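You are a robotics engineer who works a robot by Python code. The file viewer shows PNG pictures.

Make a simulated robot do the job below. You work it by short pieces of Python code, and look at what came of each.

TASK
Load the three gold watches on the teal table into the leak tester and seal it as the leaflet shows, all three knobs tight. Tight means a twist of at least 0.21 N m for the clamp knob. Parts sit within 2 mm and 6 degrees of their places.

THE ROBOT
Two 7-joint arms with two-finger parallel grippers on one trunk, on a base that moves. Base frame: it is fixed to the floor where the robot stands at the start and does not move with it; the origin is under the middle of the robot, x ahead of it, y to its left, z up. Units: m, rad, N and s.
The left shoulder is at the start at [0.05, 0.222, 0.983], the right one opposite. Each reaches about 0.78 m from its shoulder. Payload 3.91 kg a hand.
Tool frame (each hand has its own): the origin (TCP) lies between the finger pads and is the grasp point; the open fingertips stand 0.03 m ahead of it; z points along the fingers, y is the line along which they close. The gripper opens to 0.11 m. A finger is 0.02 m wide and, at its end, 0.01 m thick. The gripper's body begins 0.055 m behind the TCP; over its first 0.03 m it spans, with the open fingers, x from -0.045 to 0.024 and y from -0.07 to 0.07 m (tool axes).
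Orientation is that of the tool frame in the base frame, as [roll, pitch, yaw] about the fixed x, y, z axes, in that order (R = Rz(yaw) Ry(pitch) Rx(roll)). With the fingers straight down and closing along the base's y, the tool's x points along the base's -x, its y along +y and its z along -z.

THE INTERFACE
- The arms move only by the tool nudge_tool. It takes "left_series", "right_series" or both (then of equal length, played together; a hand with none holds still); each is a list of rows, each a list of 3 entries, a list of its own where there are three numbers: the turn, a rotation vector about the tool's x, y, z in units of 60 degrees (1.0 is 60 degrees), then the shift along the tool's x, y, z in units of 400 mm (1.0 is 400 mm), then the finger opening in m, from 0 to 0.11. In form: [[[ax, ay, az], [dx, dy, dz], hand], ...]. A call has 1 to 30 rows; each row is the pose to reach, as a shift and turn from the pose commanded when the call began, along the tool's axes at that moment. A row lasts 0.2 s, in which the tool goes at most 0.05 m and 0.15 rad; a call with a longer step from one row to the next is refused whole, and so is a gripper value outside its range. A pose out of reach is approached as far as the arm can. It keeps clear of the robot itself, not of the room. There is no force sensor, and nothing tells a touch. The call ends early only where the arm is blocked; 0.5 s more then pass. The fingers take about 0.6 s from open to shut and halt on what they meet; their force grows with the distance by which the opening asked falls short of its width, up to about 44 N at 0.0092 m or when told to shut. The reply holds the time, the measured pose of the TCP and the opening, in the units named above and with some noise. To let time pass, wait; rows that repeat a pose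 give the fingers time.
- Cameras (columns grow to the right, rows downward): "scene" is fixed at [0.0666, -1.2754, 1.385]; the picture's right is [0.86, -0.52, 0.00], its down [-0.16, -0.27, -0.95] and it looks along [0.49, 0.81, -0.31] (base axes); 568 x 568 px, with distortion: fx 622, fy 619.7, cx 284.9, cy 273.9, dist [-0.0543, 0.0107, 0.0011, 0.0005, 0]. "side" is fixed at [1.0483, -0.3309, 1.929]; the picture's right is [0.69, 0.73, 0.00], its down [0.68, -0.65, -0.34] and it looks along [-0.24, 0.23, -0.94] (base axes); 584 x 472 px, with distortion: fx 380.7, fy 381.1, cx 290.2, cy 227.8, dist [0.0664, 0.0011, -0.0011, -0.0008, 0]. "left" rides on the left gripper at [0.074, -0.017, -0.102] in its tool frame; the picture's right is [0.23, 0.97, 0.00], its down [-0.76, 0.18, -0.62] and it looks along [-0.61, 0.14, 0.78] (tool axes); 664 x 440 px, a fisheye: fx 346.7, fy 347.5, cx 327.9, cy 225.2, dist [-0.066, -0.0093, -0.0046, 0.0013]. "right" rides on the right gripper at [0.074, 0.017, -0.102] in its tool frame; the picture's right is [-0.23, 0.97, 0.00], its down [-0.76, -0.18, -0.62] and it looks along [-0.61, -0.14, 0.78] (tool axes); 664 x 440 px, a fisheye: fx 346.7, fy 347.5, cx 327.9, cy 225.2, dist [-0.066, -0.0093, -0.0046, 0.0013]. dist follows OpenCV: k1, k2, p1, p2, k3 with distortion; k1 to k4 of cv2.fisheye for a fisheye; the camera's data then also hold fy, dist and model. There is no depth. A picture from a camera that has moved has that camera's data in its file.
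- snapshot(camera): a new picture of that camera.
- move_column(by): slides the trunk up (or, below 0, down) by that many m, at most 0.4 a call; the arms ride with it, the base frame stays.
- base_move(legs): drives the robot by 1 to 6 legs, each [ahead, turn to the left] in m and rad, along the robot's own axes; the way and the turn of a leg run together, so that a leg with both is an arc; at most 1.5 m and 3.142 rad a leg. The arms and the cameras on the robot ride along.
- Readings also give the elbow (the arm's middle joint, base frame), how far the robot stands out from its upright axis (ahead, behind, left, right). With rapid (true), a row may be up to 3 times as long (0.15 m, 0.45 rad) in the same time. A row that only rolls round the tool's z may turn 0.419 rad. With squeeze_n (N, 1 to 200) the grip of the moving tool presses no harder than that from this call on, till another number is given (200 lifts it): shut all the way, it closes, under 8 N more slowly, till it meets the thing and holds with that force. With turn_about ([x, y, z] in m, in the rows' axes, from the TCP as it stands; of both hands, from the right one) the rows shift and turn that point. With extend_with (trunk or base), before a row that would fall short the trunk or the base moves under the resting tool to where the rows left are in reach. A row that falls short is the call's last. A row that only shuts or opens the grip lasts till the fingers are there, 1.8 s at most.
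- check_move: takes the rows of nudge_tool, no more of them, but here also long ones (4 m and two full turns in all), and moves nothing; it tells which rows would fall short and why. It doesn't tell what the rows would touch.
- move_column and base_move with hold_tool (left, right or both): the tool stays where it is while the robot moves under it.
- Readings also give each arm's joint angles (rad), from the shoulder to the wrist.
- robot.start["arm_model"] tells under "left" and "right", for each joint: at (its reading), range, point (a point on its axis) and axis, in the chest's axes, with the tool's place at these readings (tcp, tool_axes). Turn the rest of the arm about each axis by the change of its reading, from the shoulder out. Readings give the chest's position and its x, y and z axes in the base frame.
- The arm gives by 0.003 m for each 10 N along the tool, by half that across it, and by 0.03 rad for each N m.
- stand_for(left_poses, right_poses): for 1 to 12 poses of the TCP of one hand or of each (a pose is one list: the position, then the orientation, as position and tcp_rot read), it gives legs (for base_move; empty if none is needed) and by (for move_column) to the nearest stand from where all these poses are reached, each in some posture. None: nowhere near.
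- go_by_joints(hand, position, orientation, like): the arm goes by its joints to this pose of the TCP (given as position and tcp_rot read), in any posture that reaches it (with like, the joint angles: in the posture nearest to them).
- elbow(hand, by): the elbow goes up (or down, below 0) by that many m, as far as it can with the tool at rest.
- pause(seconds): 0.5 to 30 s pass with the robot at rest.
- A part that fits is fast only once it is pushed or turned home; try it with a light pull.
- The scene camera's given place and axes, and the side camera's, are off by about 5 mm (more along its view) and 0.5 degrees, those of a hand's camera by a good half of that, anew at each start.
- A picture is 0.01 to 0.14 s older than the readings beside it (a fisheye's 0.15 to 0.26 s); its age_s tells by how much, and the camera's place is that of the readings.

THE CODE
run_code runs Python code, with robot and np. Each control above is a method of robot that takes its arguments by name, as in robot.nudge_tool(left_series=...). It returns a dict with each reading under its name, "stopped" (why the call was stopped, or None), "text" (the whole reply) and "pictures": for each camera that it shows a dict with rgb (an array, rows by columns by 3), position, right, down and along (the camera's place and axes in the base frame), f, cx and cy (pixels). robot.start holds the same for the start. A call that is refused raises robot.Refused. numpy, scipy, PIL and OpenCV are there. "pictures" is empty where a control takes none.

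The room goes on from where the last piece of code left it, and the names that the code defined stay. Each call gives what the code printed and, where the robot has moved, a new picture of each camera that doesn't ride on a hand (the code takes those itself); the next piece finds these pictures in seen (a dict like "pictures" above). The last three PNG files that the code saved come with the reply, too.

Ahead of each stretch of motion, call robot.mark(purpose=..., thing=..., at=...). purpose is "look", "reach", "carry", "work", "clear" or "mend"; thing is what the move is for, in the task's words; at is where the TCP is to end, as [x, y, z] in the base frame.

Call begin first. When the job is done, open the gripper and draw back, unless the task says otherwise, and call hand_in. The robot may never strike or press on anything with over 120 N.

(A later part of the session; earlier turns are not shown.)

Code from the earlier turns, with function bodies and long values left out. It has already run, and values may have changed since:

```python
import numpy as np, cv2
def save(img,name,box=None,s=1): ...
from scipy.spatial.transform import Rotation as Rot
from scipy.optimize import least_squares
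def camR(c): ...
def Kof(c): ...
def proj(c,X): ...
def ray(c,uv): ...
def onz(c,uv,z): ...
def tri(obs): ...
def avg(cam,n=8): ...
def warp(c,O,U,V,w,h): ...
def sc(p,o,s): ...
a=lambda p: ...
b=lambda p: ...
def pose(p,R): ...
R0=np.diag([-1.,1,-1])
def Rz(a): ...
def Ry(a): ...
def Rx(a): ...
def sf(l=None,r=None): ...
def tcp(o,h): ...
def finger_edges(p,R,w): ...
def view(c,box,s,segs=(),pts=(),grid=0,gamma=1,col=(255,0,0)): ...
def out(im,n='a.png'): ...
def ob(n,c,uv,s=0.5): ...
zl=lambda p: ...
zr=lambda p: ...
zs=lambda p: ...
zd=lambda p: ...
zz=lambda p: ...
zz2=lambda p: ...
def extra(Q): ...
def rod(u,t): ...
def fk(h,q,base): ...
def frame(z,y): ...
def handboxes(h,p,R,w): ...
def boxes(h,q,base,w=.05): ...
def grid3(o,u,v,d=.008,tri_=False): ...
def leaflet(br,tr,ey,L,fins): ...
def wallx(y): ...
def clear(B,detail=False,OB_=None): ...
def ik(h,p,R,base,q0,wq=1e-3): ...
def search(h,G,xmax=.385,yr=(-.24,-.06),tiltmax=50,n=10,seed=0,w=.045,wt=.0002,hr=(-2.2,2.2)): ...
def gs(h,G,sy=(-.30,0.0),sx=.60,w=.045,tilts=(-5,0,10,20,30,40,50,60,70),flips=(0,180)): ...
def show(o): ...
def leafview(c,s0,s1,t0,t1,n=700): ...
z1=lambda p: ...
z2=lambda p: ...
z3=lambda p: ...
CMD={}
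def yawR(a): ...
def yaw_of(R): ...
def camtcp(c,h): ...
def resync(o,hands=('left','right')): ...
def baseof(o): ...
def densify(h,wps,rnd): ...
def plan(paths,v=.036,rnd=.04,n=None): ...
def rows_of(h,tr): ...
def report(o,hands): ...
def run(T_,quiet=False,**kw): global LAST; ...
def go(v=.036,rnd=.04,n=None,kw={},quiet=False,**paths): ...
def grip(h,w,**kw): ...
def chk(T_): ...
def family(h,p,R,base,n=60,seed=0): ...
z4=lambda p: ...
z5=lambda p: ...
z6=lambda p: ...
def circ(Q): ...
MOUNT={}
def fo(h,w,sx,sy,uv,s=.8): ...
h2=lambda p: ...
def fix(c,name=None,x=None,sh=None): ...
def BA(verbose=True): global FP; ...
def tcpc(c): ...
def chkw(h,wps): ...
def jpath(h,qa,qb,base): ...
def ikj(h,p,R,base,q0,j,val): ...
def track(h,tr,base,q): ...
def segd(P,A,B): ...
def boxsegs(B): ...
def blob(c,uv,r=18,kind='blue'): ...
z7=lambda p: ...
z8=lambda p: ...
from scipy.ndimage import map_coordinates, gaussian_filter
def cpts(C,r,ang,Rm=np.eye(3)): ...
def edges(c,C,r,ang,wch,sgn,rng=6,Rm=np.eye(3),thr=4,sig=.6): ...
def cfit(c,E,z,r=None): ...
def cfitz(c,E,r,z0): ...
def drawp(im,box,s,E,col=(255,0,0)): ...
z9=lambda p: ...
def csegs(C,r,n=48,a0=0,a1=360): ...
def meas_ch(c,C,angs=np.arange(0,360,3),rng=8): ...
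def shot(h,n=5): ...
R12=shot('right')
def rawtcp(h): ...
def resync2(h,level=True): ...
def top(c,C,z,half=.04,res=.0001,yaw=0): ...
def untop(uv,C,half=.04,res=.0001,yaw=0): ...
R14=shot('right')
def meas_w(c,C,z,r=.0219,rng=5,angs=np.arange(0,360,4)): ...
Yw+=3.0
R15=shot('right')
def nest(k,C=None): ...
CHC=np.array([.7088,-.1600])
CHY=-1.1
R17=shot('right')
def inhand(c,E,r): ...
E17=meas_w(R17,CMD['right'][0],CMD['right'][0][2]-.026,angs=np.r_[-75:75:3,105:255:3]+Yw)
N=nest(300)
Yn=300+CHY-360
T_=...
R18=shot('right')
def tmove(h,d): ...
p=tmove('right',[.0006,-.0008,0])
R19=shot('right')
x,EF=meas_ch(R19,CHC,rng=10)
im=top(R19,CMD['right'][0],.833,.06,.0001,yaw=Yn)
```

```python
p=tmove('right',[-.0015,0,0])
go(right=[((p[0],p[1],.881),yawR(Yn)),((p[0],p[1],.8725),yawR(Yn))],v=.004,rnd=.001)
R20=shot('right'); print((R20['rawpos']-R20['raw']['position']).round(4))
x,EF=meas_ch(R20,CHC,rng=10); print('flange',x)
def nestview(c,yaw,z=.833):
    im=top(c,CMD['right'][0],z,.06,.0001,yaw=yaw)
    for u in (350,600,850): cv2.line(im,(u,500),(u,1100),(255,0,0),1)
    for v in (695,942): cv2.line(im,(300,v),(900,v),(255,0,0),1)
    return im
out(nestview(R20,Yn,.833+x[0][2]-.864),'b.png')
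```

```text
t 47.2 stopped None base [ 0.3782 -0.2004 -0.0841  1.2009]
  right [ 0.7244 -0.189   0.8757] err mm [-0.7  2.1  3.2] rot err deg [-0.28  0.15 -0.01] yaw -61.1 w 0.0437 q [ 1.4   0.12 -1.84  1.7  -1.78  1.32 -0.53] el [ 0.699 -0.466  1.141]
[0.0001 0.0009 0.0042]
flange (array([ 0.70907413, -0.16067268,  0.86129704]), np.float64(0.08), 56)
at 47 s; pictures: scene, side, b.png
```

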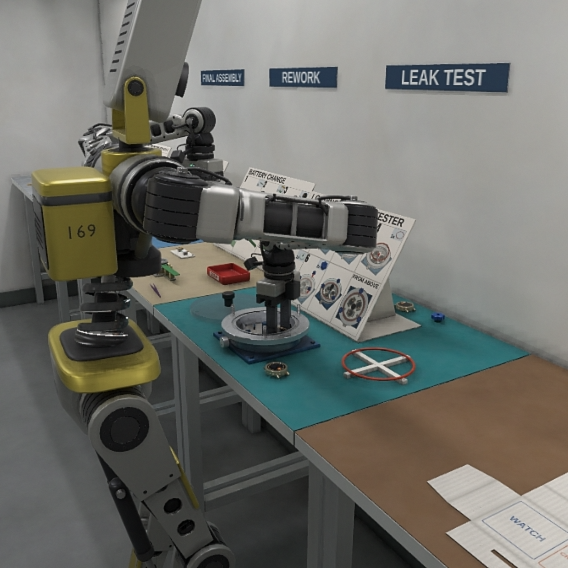

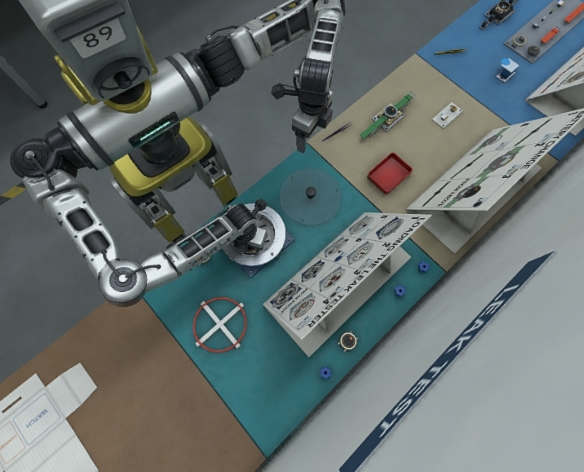

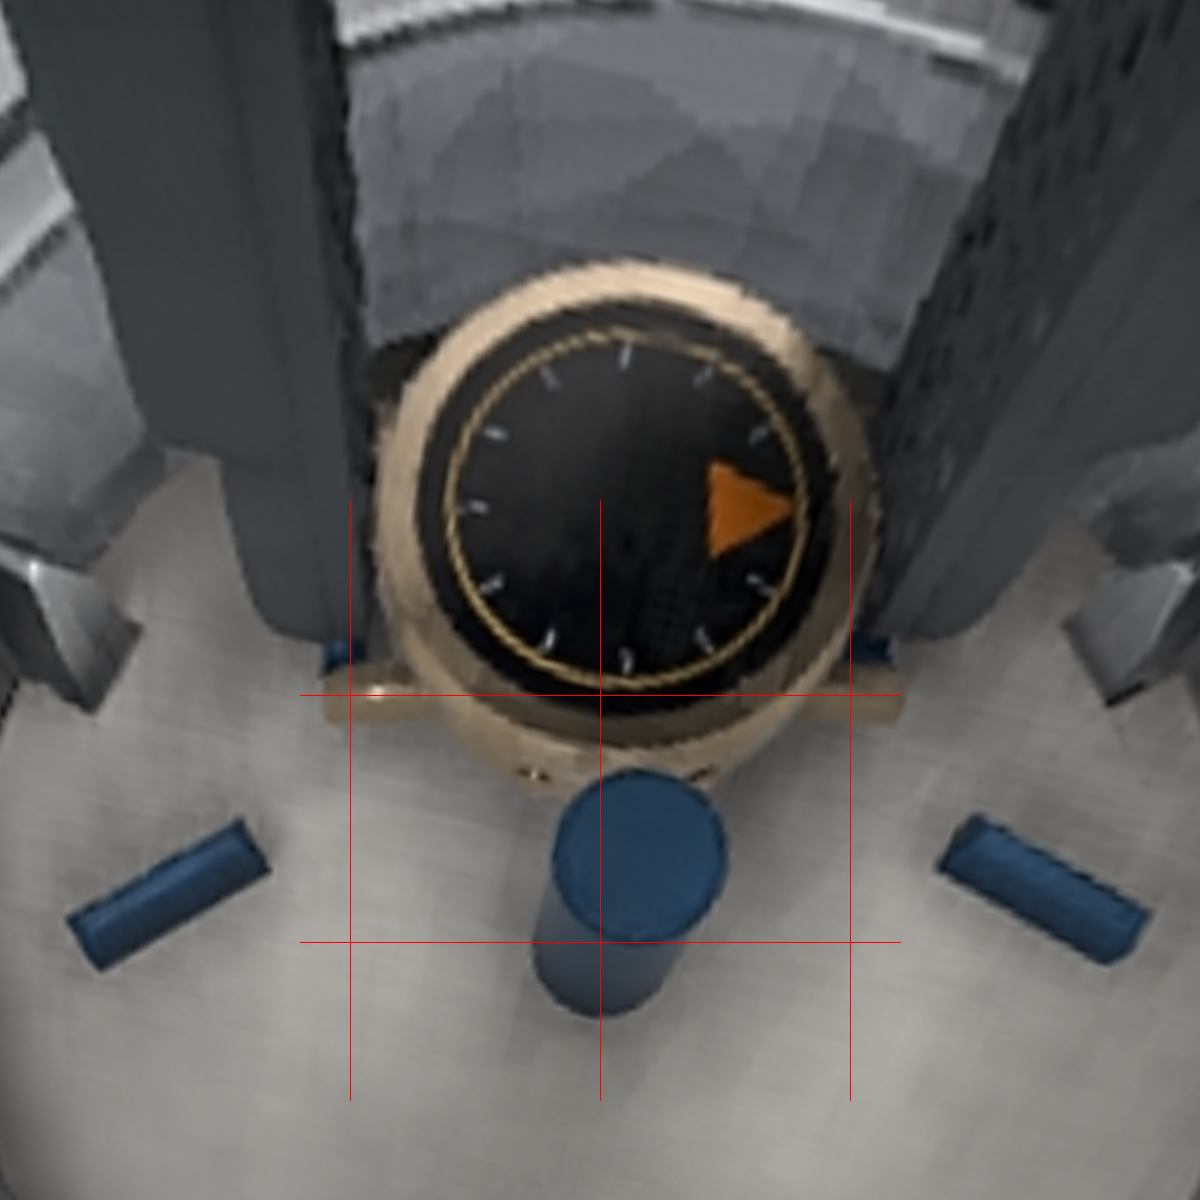

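```python
robot.mark(purpose='clear',thing='gold watch',at=[.725,-.191,.94])
p=CMD['right'][0]
run({'right':[(p+[0,0,.002],yawR(Yn),.051)]},quiet=True)
go(right=[(p+[0,0,.035],yawR(Yn),.052),(p+[0,-.002,.066],yawR(Yn),.06)],v=.025,rnd=.005)
R21=shot('right')
x,EF=meas_ch(R21,CHC,rng=10); print('flange',x)
a_=np.radians(300+CHY); Nn=x[0][:2]+.0342*np.array([np.cos(a_),np.sin(a_)])
E=meas_w(R21,Nn,.8465,angs=np.arange(0,360,4)); print(Nn,cfit(R21,E,.8465),cfitz(R21,E,.0218,.846))
out(drawp(view(R21,(180,20,500,240),4),(180,20),4,E),'a.png')
Lg=onz(R12,[h2((338,325)),h2((390,352))],.8215); print(Lg, np.degrees(np.arctan2(*(Lg[1]-Lg[0])[1::-1])))
Lg=onz(R14,[h2((621,48)),h2((720,53))],.8215); print(Lg, np.degrees(np.arctan2(*(Lg[1]-Lg[0])[1::-1])))
print(cfit(R12,meas_w(R12,(.648,-.308),.8295),.8295))
```

```text
t 49.5 stopped None base [ 0.3786 -0.2011 -0.084   1.2023]
  right [ 0.7235 -0.1922  0.9363] err mm [-1.6  0.9 -2.2] rot err deg [-0.17  0.07 -0.01] yaw -61.1 w 0.0595 q [ 1.5   0.15 -1.76  1.78 -1.68  1.4  -0.51] el [ 0.704 -0.474  1.179]
flange (array([ 0.70954316, -0.16106145,  0.8659699 ]), np.float64(0.08), 67)
[ 0.72607141 -0.19100234] (array([ 0.72541874, -0.19132027,  0.02313682]), np.float64(0.81), 65) (array([ 0.72417124, -0.187275  ,  0.85763962]), np.float64(0.75), 65)
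[[ 0.63391299 -0.28697885  0.8215    ]
 [ 0.65912579 -0.28474015  0.8215    ]] 5.074118357331215
[[ 0.63683444 -0.33643     0.8215    ]
 [ 0.6606818  -0.33546392  0.8215    ]] 2.31983911271107
(array([ 0.64760602, -0.31241419,  0.0221472 ]), np.float64(0.09), 90)
at 50 s; pictures: scene, side, a.png
```

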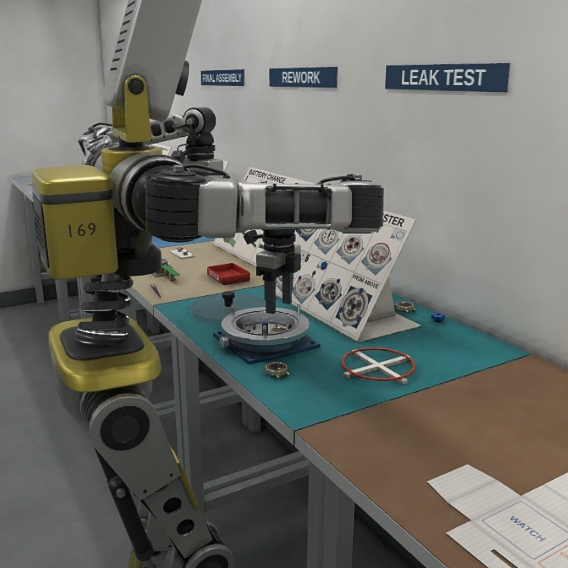

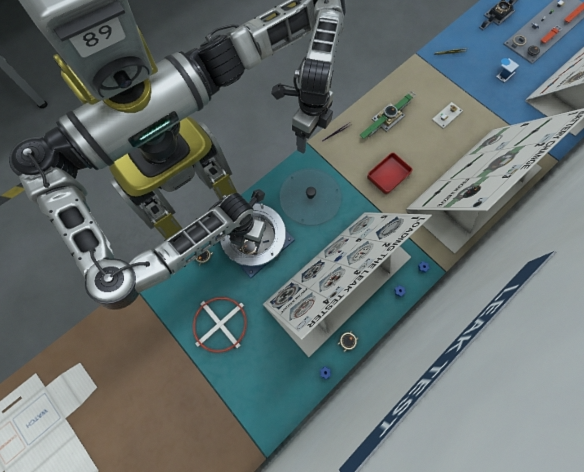

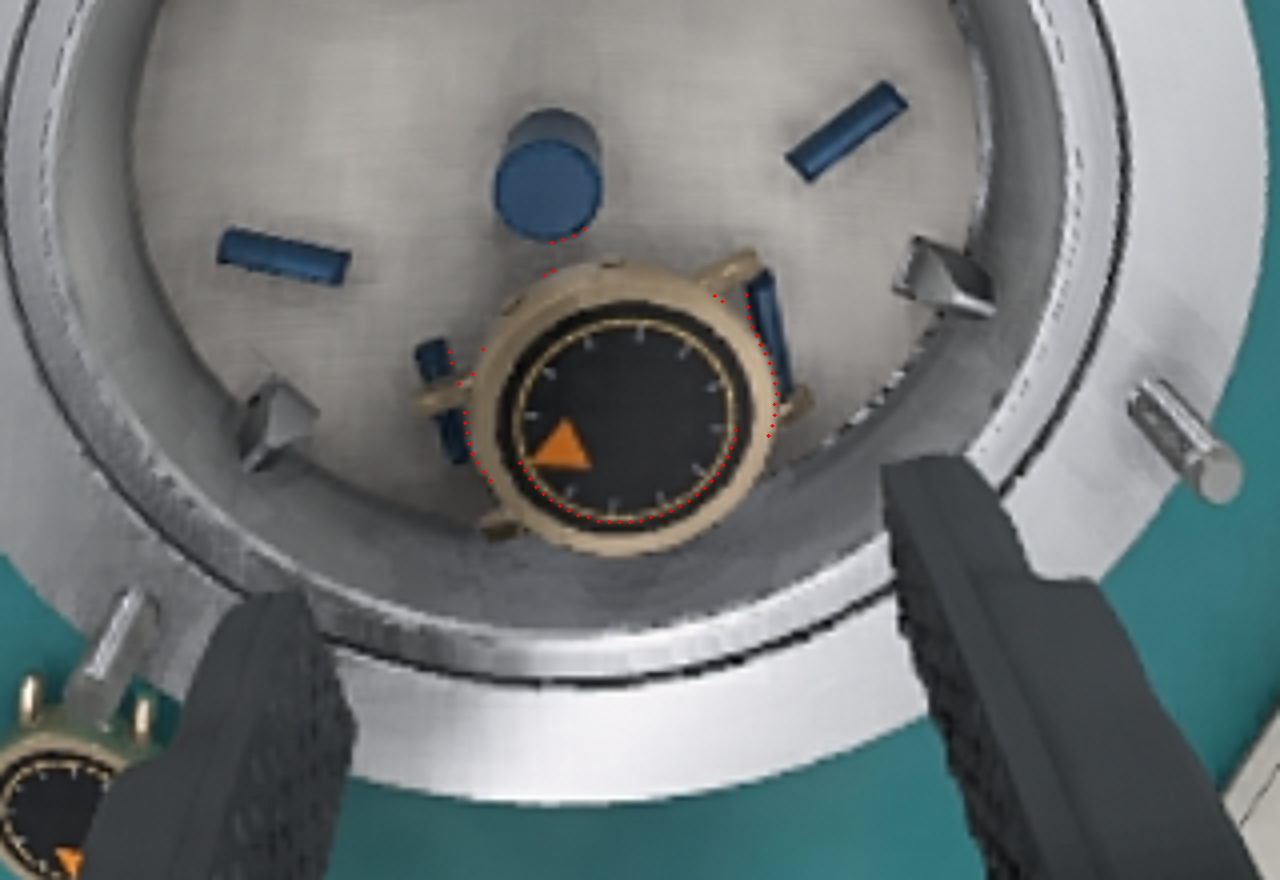

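```python
out(np.hstack([top(R21,Nn,.835,.04,.00012,yaw=Yn),top(R21,Nn,.850,.04,.00012,yaw=Yn)]),'a.png')
S_=fix(dict(avg('scene',8),name='scene')); D_=fix(dict(avg('side',8),name='side')); L_=shot('left')
out(np.hstack([view(S_,(235,300,300,345),10,gamma=.8),view(D_,(225,215,290,260),10,gamma=.8)]),'b.png')
out(view(L_,(40,0,240,110),6),'c.png')
```

```text
at 50 s; pictures: a.png, b.png, c.png
```

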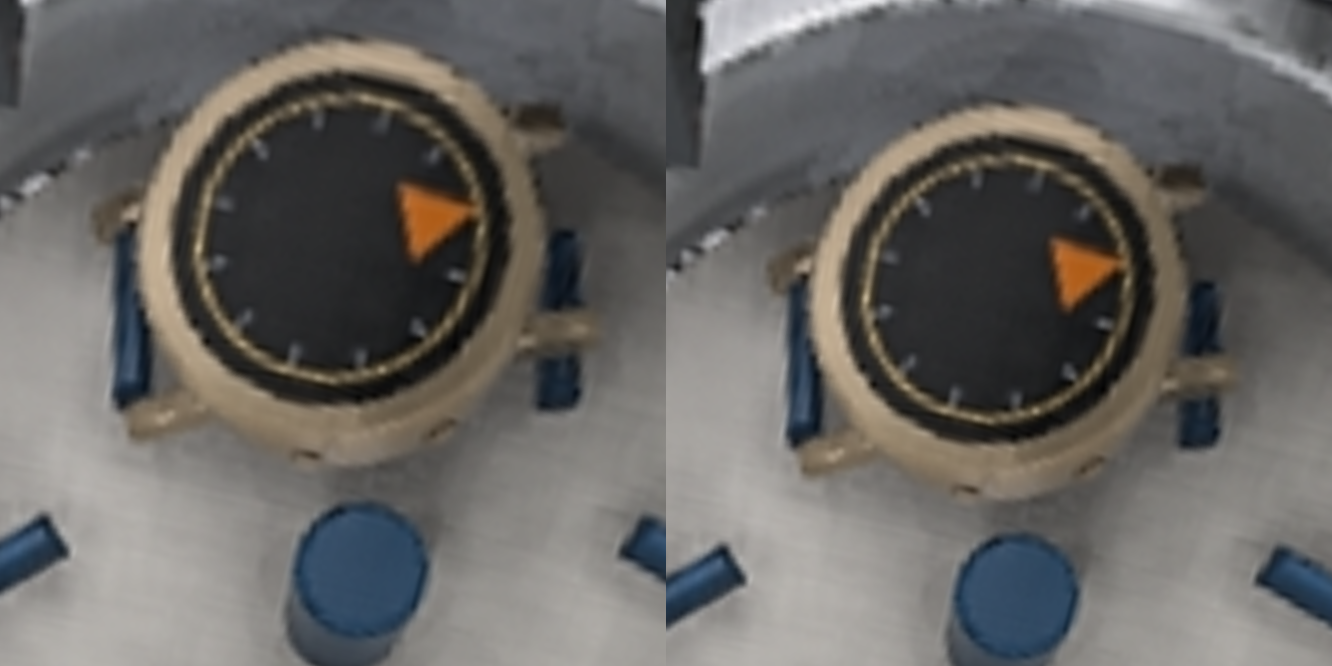

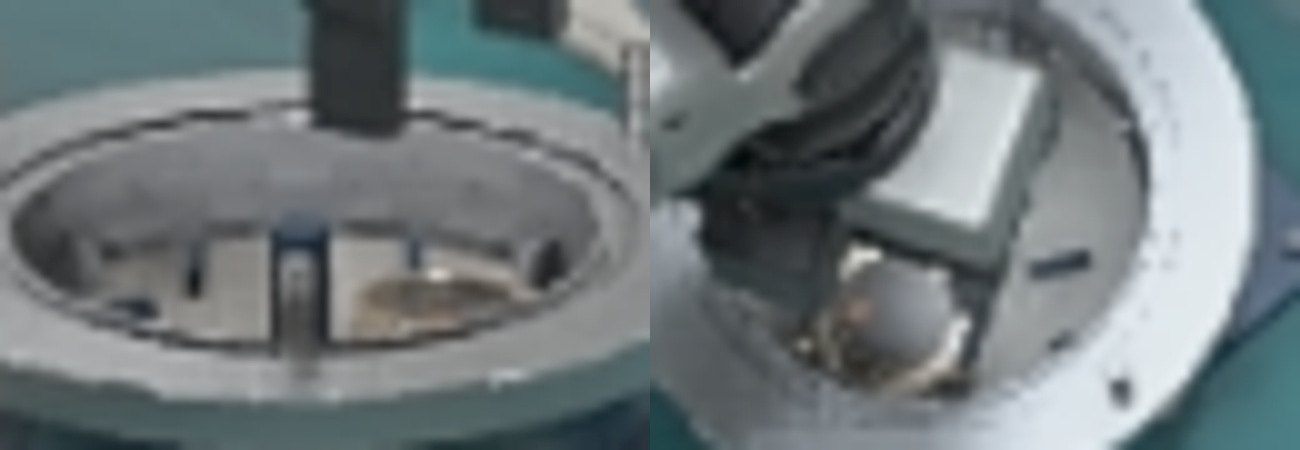

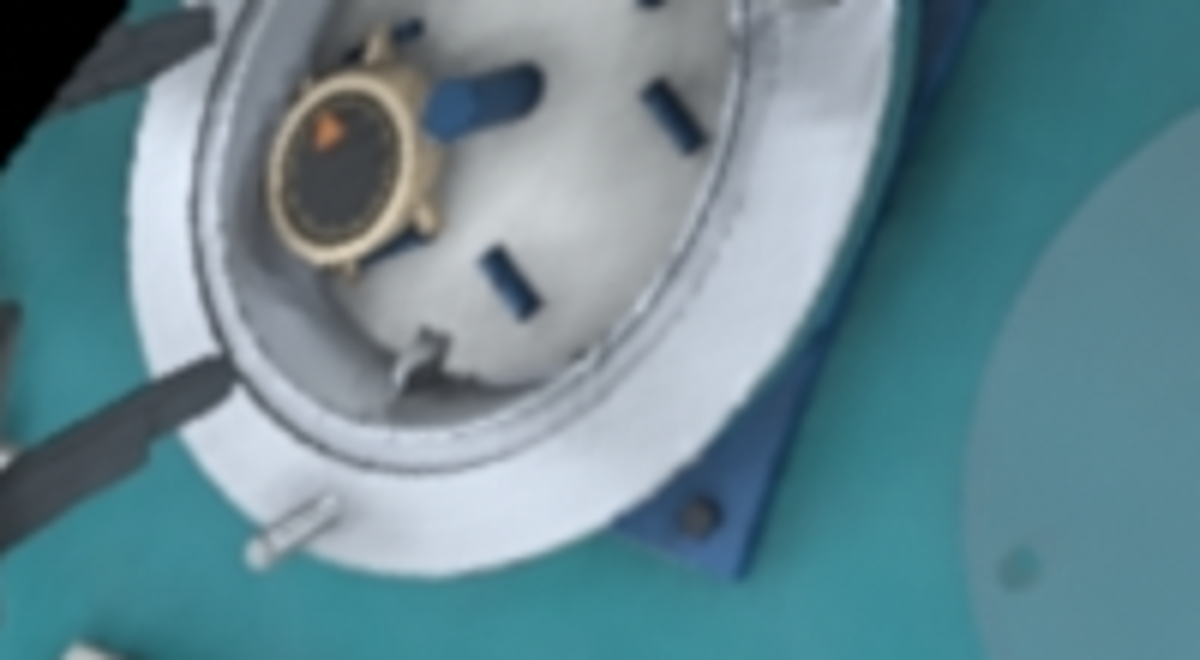

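```python
def ringpts(c,C,Rm,r=.0155,rng=4,angs=np.arange(0,360,5)):
    im=gaussian_filter(c['rgb'].astype(float)@np.array([1,.3,-1.0]),.5); O=[]
    for a_ in angs:
        rr=np.linspace(r-.0017,r+.0017,35); P=np.array([cpts(C,x,np.array([a_-1.5,a_,a_+1.5]),Rm) for x in rr]); q=proj(c,P.reshape(-1,3))
        v=map_coordinates(im,[q[:,1],q[:,0]],order=1).reshape(-1,3).mean(1); v=gaussian_filter(v,1.5); i=v.argmax()
        if 2<i<32 and v[i]-max(v[:i].min(),v[i:].min())>8: O.append(proj(c,P[i,1])[0])
    return np.array(O)
def planehit(c,uv,C,n):
    v=ray(c,uv); return c['position']+v*(((C-c['position'])@n)/(v@n))[:,None]
def ringfit(c,E,C0,r,free=True):
    def f(x):
        Rm=Rot.from_rotvec([x[3],x[4],0]).as_matrix() if free else np.eye(3)
        return (np.linalg.norm(planehit(c,E,x[:3],Rm[:,2])-x[:3],axis=1)-r)*1000
    s=least_squares(f,np.r_[C0,0,0],loss='cauchy',f_scale=.15,x_scale=[.001,.001,.001,.02,.02]); return s.x,np.median(np.abs(s.fun))
p17=R17['cmd'][0]; C17=p17+R17['cmd'][1]@[-.0003,-.0004,.0262]
E=ringpts(R17,C17,np.eye(3)); print(len(E),cfit(R17,E,C17[2]),C17)
RR_=cfit(R17,E,C17[2])[0][2]; x,e=ringfit(R17,E,C17,RR_); print(x[:3],np.degrees(x[3:]),e)
C21=np.r_[untop((335,287),Nn,.04,.00012,Yn),.85]
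E=ringpts(R21,C21,np.eye(3),RR_); print(len(E)); x,e=ringfit(R21,E,C21,RR_); print(x[:3],np.degrees(x[3:]),e,'in nest axes',Rz(-Yn)@(x[:3]-np.r_[Nn,.835]),Rz(-Yn)@np.r_[np.degrees(x[3:]),0])
Rm=Rot.from_rotvec([x[3],x[4],0]).as_matrix()
P12=planehit(R21,proj(R21,np.r_[untop((1126-666,263),Nn,.04,.00012,Yn),.85]),x[:3],Rm[:,2])[0]
P6=planehit(R21,proj(R21,np.r_[untop((878-666,312),Nn,.04,.00012,Yn),.85]),x[:3],Rm[:,2])[0]
d=P6-P12; print(np.degrees(np.arctan2(d[1],d[0]))-90-Yn,d/np.linalg.norm(d))
WX=x; Wd=d/np.linalg.norm(d)
out(drawp(view(R21,(280,70,400,170),10),(280,70),10,E),'a.png')
```

```text
68 (array([ 0.65117662, -0.39657457,  0.01544968]), np.float64(0.08), 68) [ 0.65143501 -0.39692401  0.8583    ]
[ 0.65111188 -0.3959482   0.85944849] [1.57530435 1.04458263] 0.03540372417954688
69
[ 0.72874752 -0.19443498  0.85268883] [-2.25337651  6.49940168] 0.04166365510825144 in nest axes [0.00429847 0.0006839  0.01768883] [-6.77901279  1.16829513  0.        ]
8.648329928485694 [ 0.78769694  0.60547745 -0.11371278]
at 50 s; pictures: a.png
```

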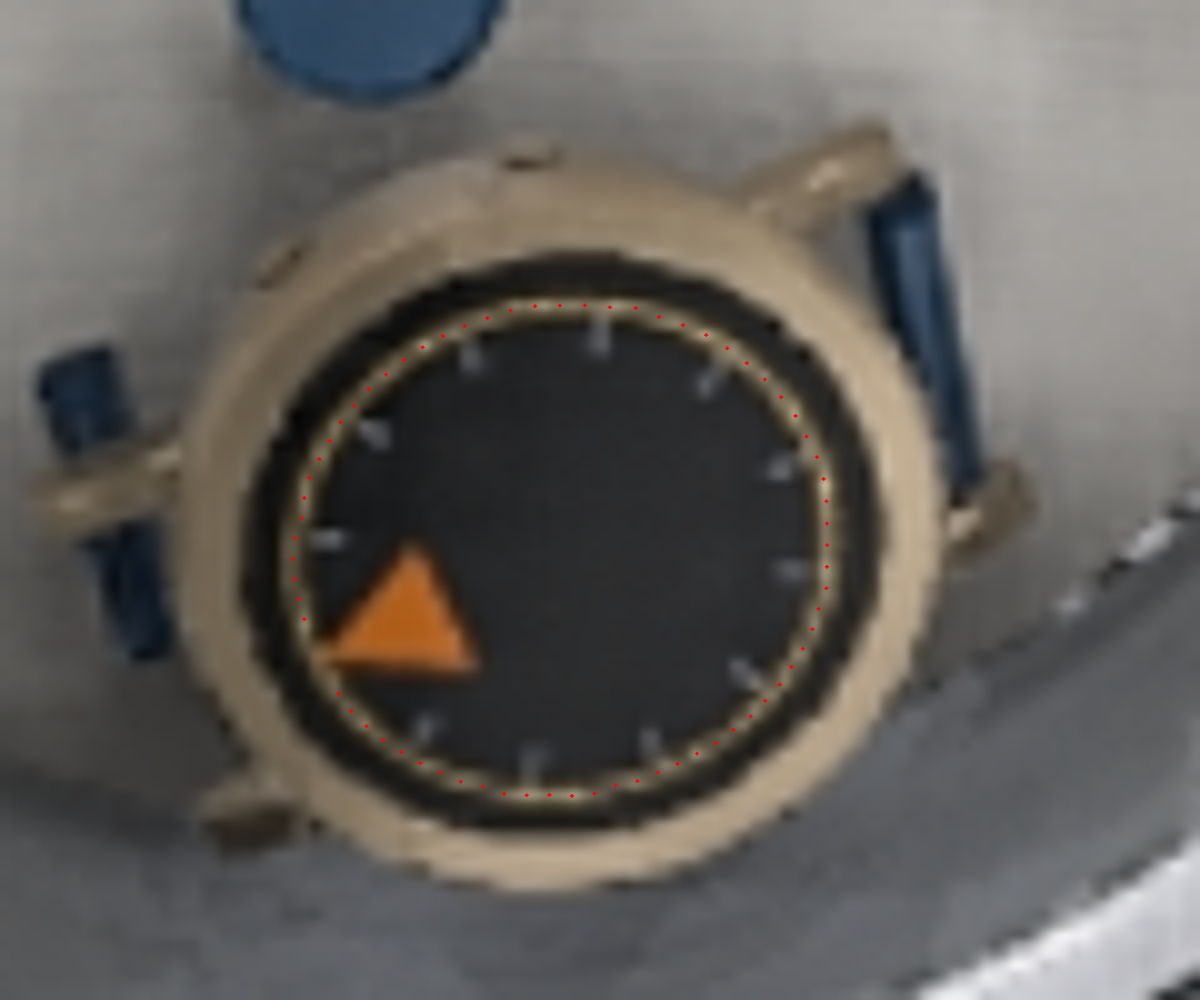

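```python
robot.mark(purpose='mend',thing='gold watch',at=[.728,-.192,.877])
nrm=Rot.from_rotvec([WX[3],WX[4],0]).as_matrix()[:,2]
Rg=frame(-nrm,Wd); Cw=np.array([.7282,-.1944,.8507])
pg=Cw-Rg@[-.002,0,.0262]
T_=plan(dict(right=[(pg-Rg[:,2]*.03,Rg,.05),(pg-Rg[:,2]*.010,Rg,.049)]),v=.018,rnd=.008); chk(T_); run(T_)
R22=shot('right')
x,EF=meas_ch(R22,CHC,rng=10); print('flange',x)
E=ringpts(R22,Cw,Rot.from_rotvec([WX[3],WX[4],0]).as_matrix(),RR_); xx,e=ringfit(R22,E,Cw,RR_); print(len(E),xx[:3],np.degrees(xx[3:]),e,'tool',Rg.T@(xx[:3]-CMD['right'][0]))
out(drawp(view(R22,(180,20,500,260),4),(180,20),4,E),'a.png')
```

```text
every row is in reach
t 51.4 stopped None base [ 0.3785 -0.2011 -0.084   1.2023]
  right [ 0.7324 -0.1902  0.8869] err mm [1.3 1.2 0.2] rot err deg [-0.17 -0.02  0.01] yaw -52.7 w 0.0494 q [ 1.4   0.09 -1.81  1.58 -1.64  1.38 -0.8 ] el [ 0.702 -0.458  1.145]
flange (array([ 0.70824099, -0.15947466,  0.86561818]), np.float64(0.08), 64)
69 [ 0.72716452 -0.19278163  0.85285504] [-2.01866768  6.13529396] 0.04869690211518375 tool [-5.44447273e-06 -8.08172333e-05  3.41141520e-02]
at 51 s; pictures: scene, side, a.png
```

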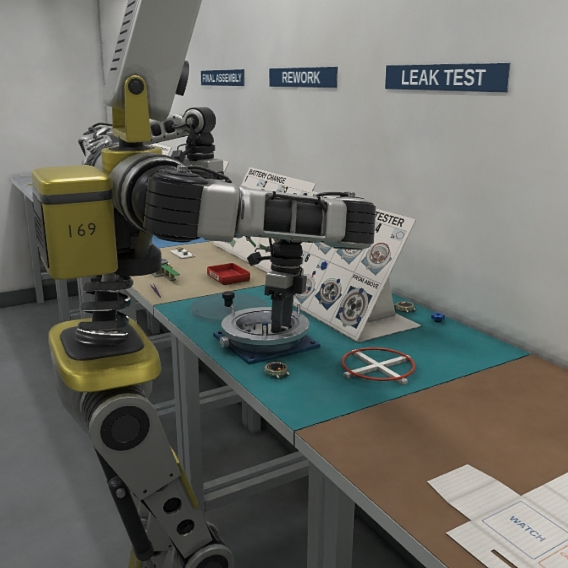

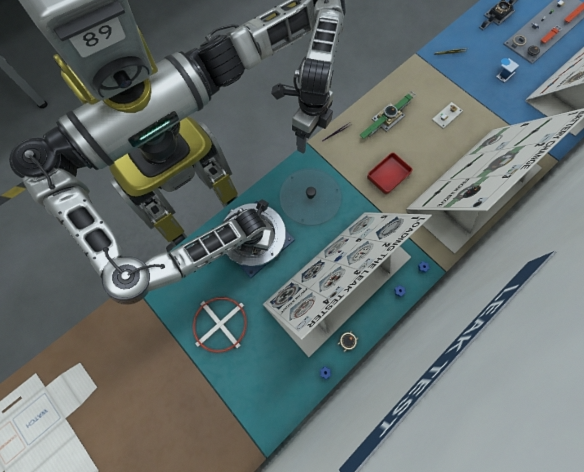

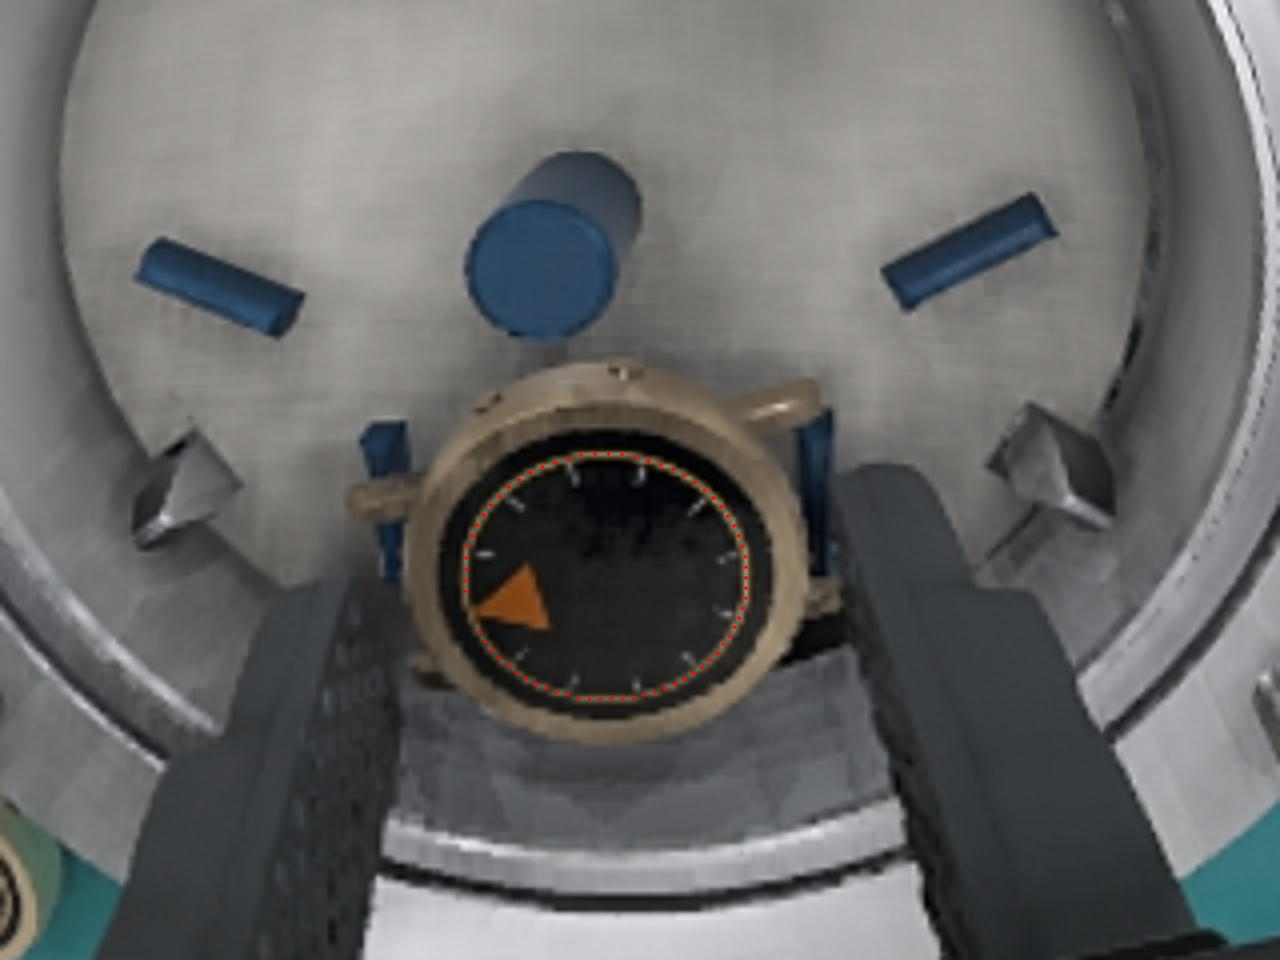

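```python
go(right=[(tmove('right',[.0017,0,.0085]),Rg,.049)],n=3)
grip('right',0.0,squeeze_n=20)
def wih(c,guess=(0,0,.026)):
    p_,R_=c['cmd']; C=p_+R_@np.array(guess); Rm=R_@R0.T
    E=ringpts(c,C,Rm,RR_); m=fix(MOUNT[c['name']],sh=np.zeros(6)); x,e=ringfit(m,E,np.array(guess,float),RR_); x2,e2=ringfit(m,E,np.array(guess,float),RR_,False)
    print('in hand',len(E),(x[:3]*1000).round(1),np.degrees(x[3:]).round(1),round(e,3),'level fit',(x2[:3]*1000).round(1)); return x,x2
wih(R17)
R23=shot('right'); wih(R23,(-.0015,0,.026))
out(view(R23,(180,20,500,260),4),'a.png')
```

```text
t 52.3 stopped None base [ 0.3785 -0.2011 -0.084   1.2023]
  right [ 0.7296 -0.1895  0.8788] err mm [0.5 0.9 0.5] rot err deg [-0.17 -0.02 -0.1 ] yaw -52.8 w 0.0494 q [ 1.39  0.08 -1.82  1.57 -1.65  1.37 -0.79] el [ 0.7   -0.455  1.143]
t 53.0 stopped None base [ 0.3785 -0.2011 -0.084   1.2023]
  right [ 0.7298 -0.1893  0.8787] err mm [0.7 1.1 0.4] rot err deg [-0.22 -0.05 -0.1 ] yaw -52.8 w 0.0438 q [ 1.39  0.08 -1.82  1.57 -1.65  1.37 -0.79] el [ 0.7   -0.455  1.143]
in hand 68 [ 0.8 -0.2 24.9] [-0.   2.1] 0.041 level fit [ 0.1 -0.3 26.2]
in hand 54 [-2.5 -0.3 25.7] [-0.3 -0.4] 0.031 level fit [-2.4 -0.3 25.5]
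at 53 s; pictures: scene, side, a.png
```

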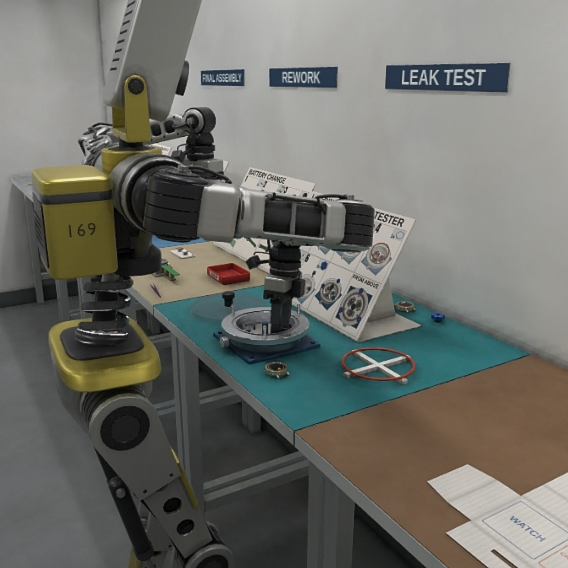

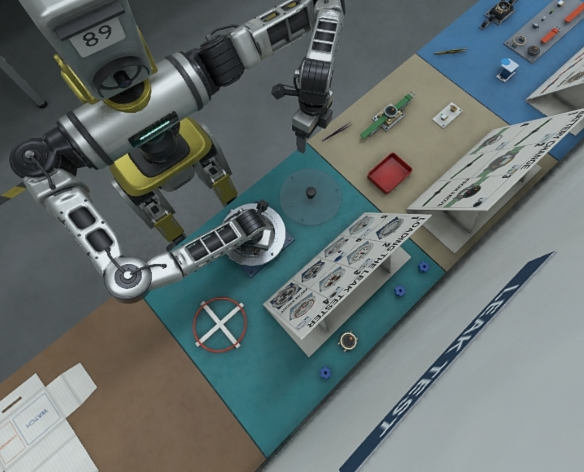

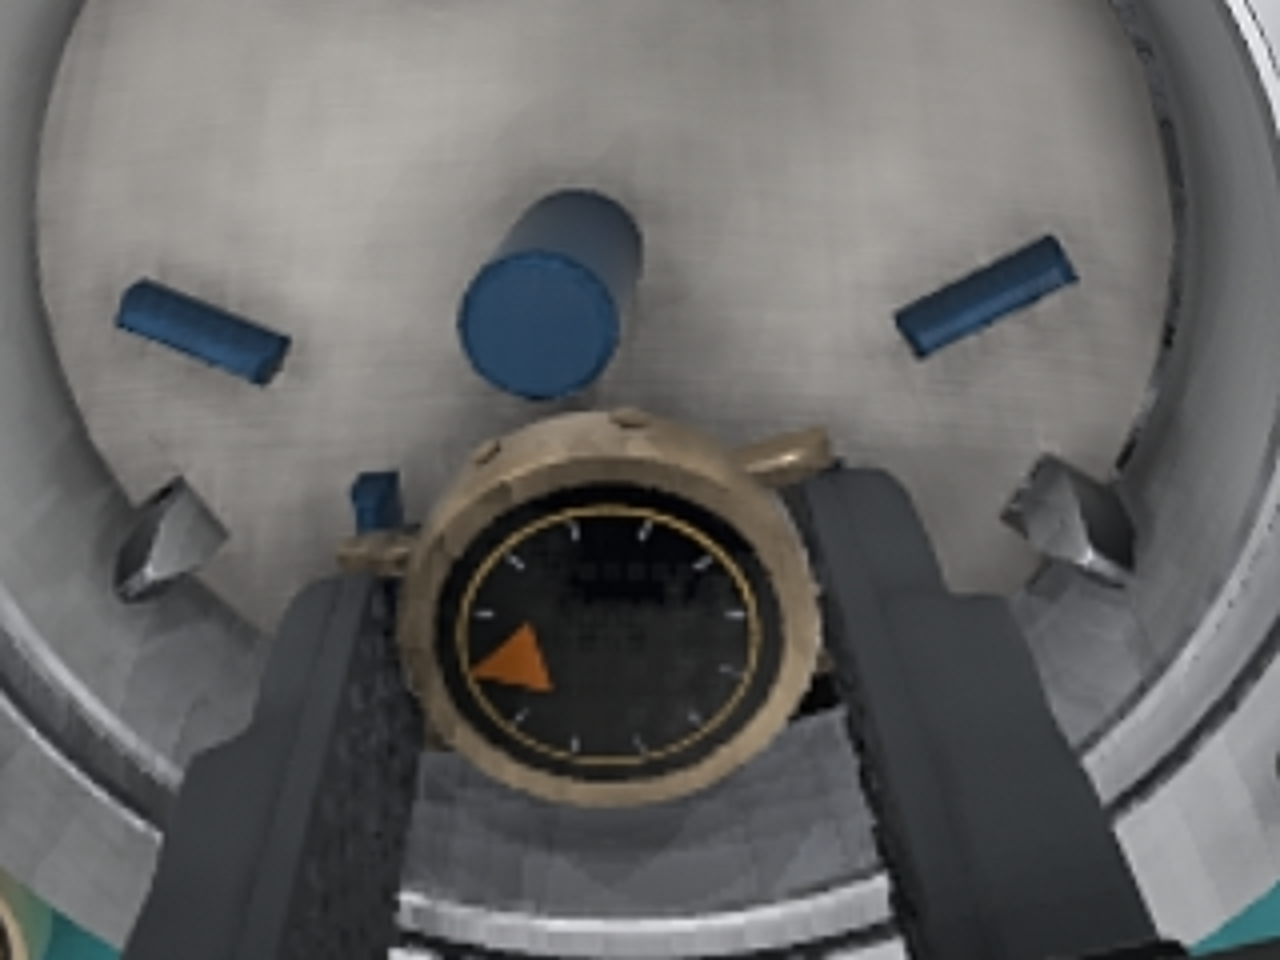

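```python
WH=np.array([-.0025,-.0003,.0257])
Nw=np.array([.7243,-.1900])
pn=np.r_[Nw,.833+.0155+.0095]-yawR(Yn)@WH
go(right=[(tmove('right',[0,0,-.008]),Rg),(pn,yawR(Yn))],n=5,rnd=.003)
R24=shot('right'); wih(R24,WH)
x,EF=meas_ch(R24,CHC,rng=10); print('flange',x)
def postfit(c,zf):
    z=zf-.031+.028
    E=edges(c,(*x[0][:2],z),.007,np.arange(0,360,8),(1,0,0),1,rng=6,thr=6); return E
out(nestview(R24,Yn,.833+x[0][2]-.864),'b.png')
```

```text
t 54.3 stopped None base [ 0.3785 -0.2011 -0.084   1.2023]
  right [ 0.723  -0.1872  0.8824] err mm [-0.4  0.5 -1.3] rot err deg [-0.06  0.46 -0.07] yaw -61.2 w 0.0438 q [ 1.4   0.11 -1.83  1.7  -1.77  1.32 -0.52] el [ 0.701 -0.462  1.148]
in hand 70 [-2.5 -0.3 25.6] [-0.1 -0.6] 0.037 level fit [-2.3 -0.2 25.3]
flange (array([ 0.70940264, -0.15973428,  0.86484083]), np.float64(0.07), 64)
at 54 s; pictures: scene, side, b.png
```

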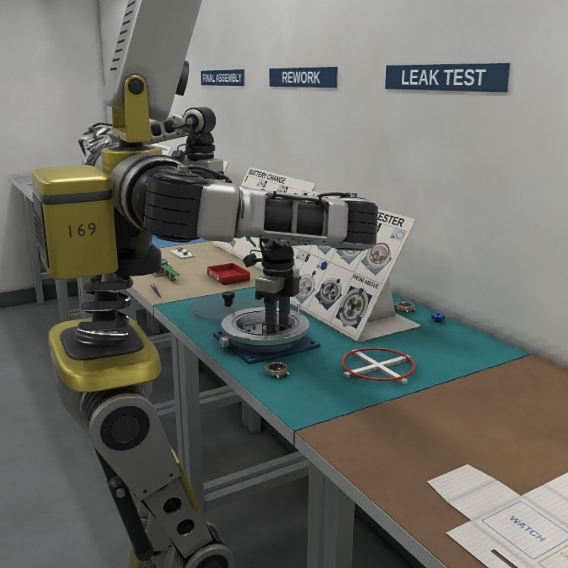

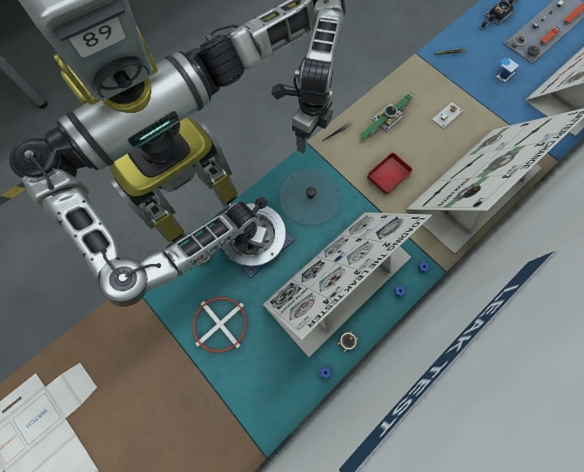

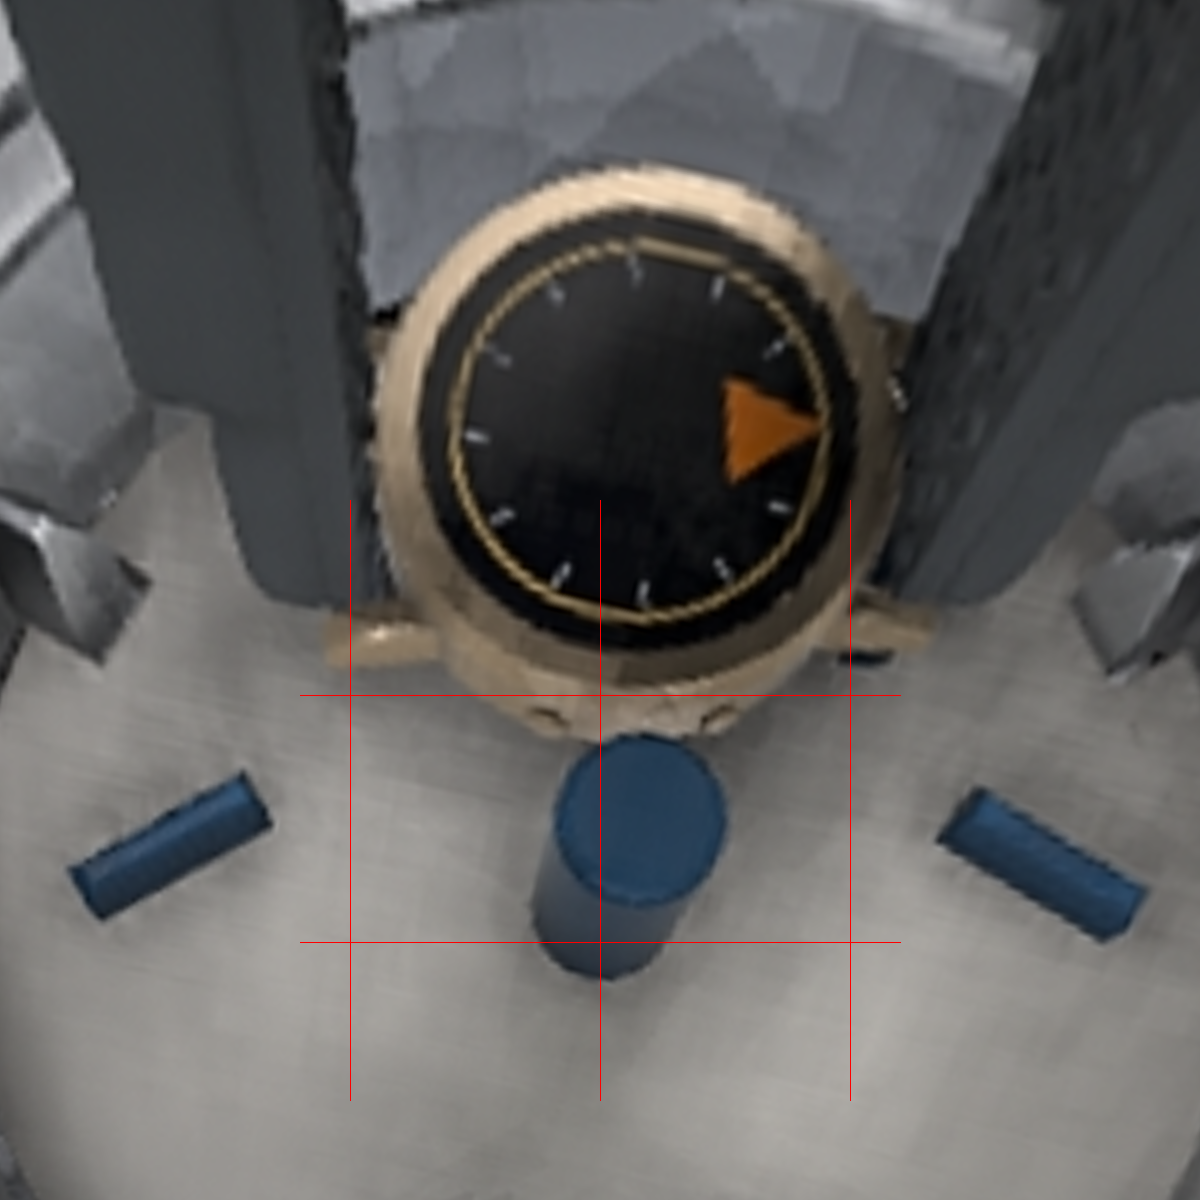

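```python
cw=tmove('right',WH+[-.0007,-.0007,0]); Yn2=Yn-2.8
pn=cw-yawR(Yn2)@WH
go(right=[(pn+[0,0,-.001],yawR(Yn2)),((pn[0],pn[1],.8748),yawR(Yn2))],n=5,rnd=.001)
R25=shot('right'); wih(R25,WH)
x,EF=meas_ch(R25,CHC,rng=10); print('flange',x)
out(nestview(R25,Yn2,.833+x[0][2]-.864),'b.png')
```

```text
t 55.5 stopped None base [ 0.3781 -0.2012 -0.0841  1.2024]
  right [ 0.7237 -0.1874  0.8758] err mm [0.5 1.2 1. ] rot err deg [-0.24  0.11 -0.02] yaw -63.9 w 0.0438 q [ 1.39  0.11 -1.84  1.69 -1.79  1.31 -0.48] el [ 0.698 -0.463  1.146]
in hand 70 [-2.5 -0.3 25.7] [-0.2 -0.5] 0.04 level fit [-2.4 -0.3 25.4]
flange (array([ 0.70817627, -0.16028296,  0.86347631]), np.float64(0.08), 55)
at 56 s; pictures: scene, side, b.png
```

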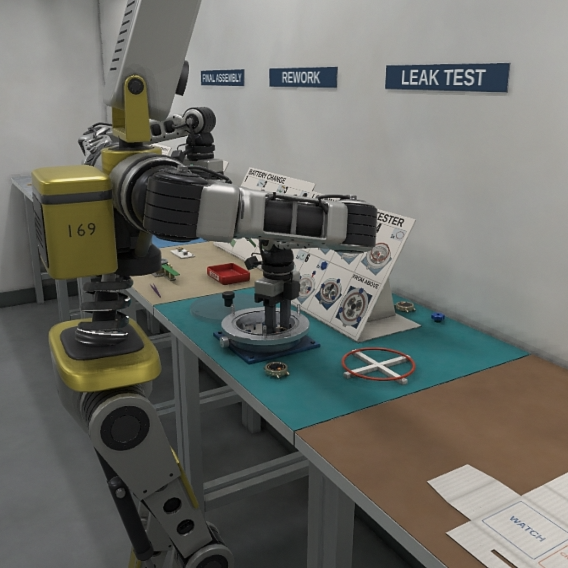

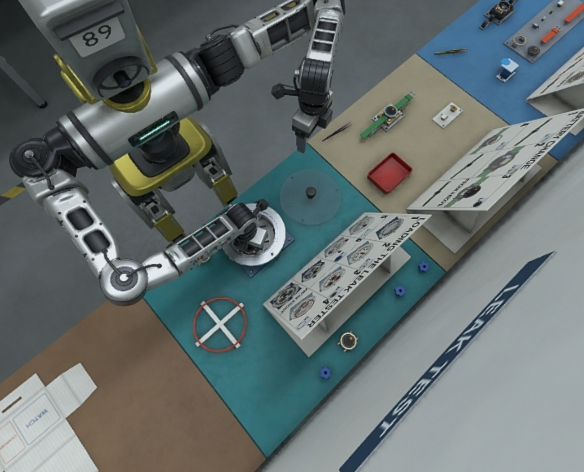

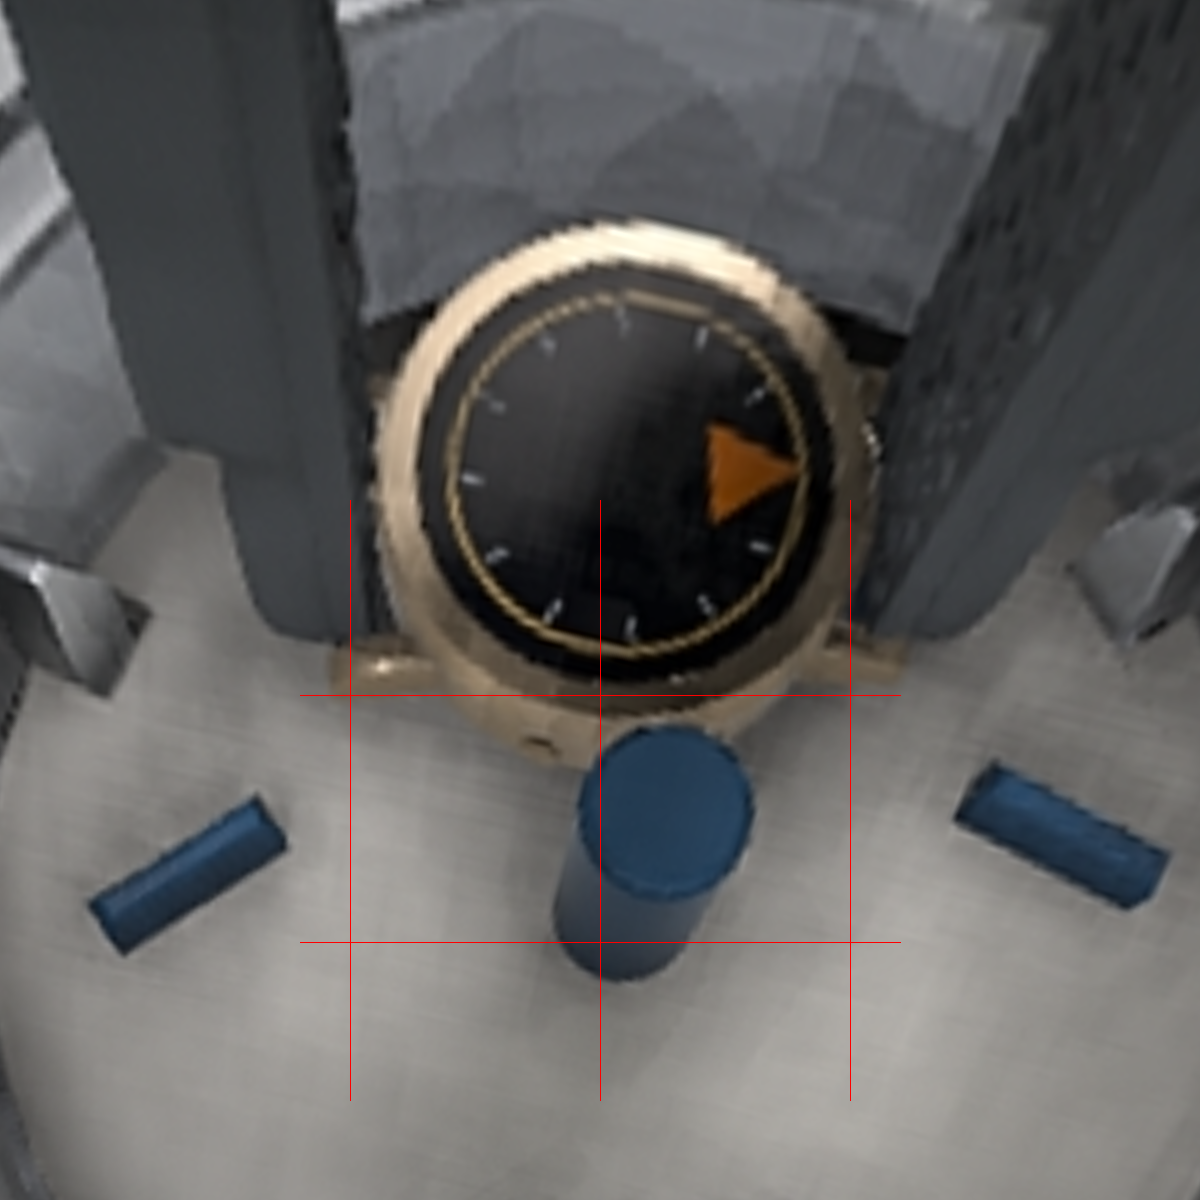

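```python
robot.mark(purpose='clear',thing='gold watch',at=[.723,-.189,.94])
grip('right',.058)
R26=shot('right'); wih(R26,WH)
x,EF=meas_ch(R26,CHC,rng=10); print('flange',x)
for c in (R14,R15):
    E=ringpts(c,(.6516,-.3968,.832),np.eye(3),RR_); print(ringfit(c,E,(.6516,-.3968,.832),RR_),ringfit(c,E,(.6516,-.3968,.832),RR_,False))
out(nestview(R26,Yn2,.833+x[0][2]-.864),'b.png')
```

```text
t 56.3 stopped None base [ 0.3785 -0.201  -0.084   1.2023]
  right [ 0.7238 -0.1865  0.8746] err mm [ 0.6  2.1 -0.2] rot err deg [-0.24  0.11 -0.02] yaw -63.9 w 0.0577 q [ 1.39  0.11 -1.84  1.69 -1.79  1.31 -0.48] el [ 0.702 -0.466  1.141]
in hand 49 [-2.3 -0.3 23.1] [0.1 0.3] 0.042 level fit [-2.4 -0.3 23.2]
flange (array([ 0.70834735, -0.16031486,  0.86562242]), np.float64(0.06), 53)
(array([ 0.65145631, -0.39687057,  0.8316835 ,  0.00155431,  0.00868915]), np.float64(0.04969820795712801)) (array([ 0.65145046, -0.39692171,  0.83157413,  0.        ,  0.        ]), np.float64(0.04950588021812238))
(array([ 0.65151539, -0.39559365,  0.8307406 ,  0.01397445,  0.00997274]), np.float64(0.029524558802407515)) (array([ 0.65153038, -0.39571381,  0.83053368,  0.        ,  0.        ]), np.float64(0.04964994772705539))
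at 56 s; pictures: scene, side, b.png
```

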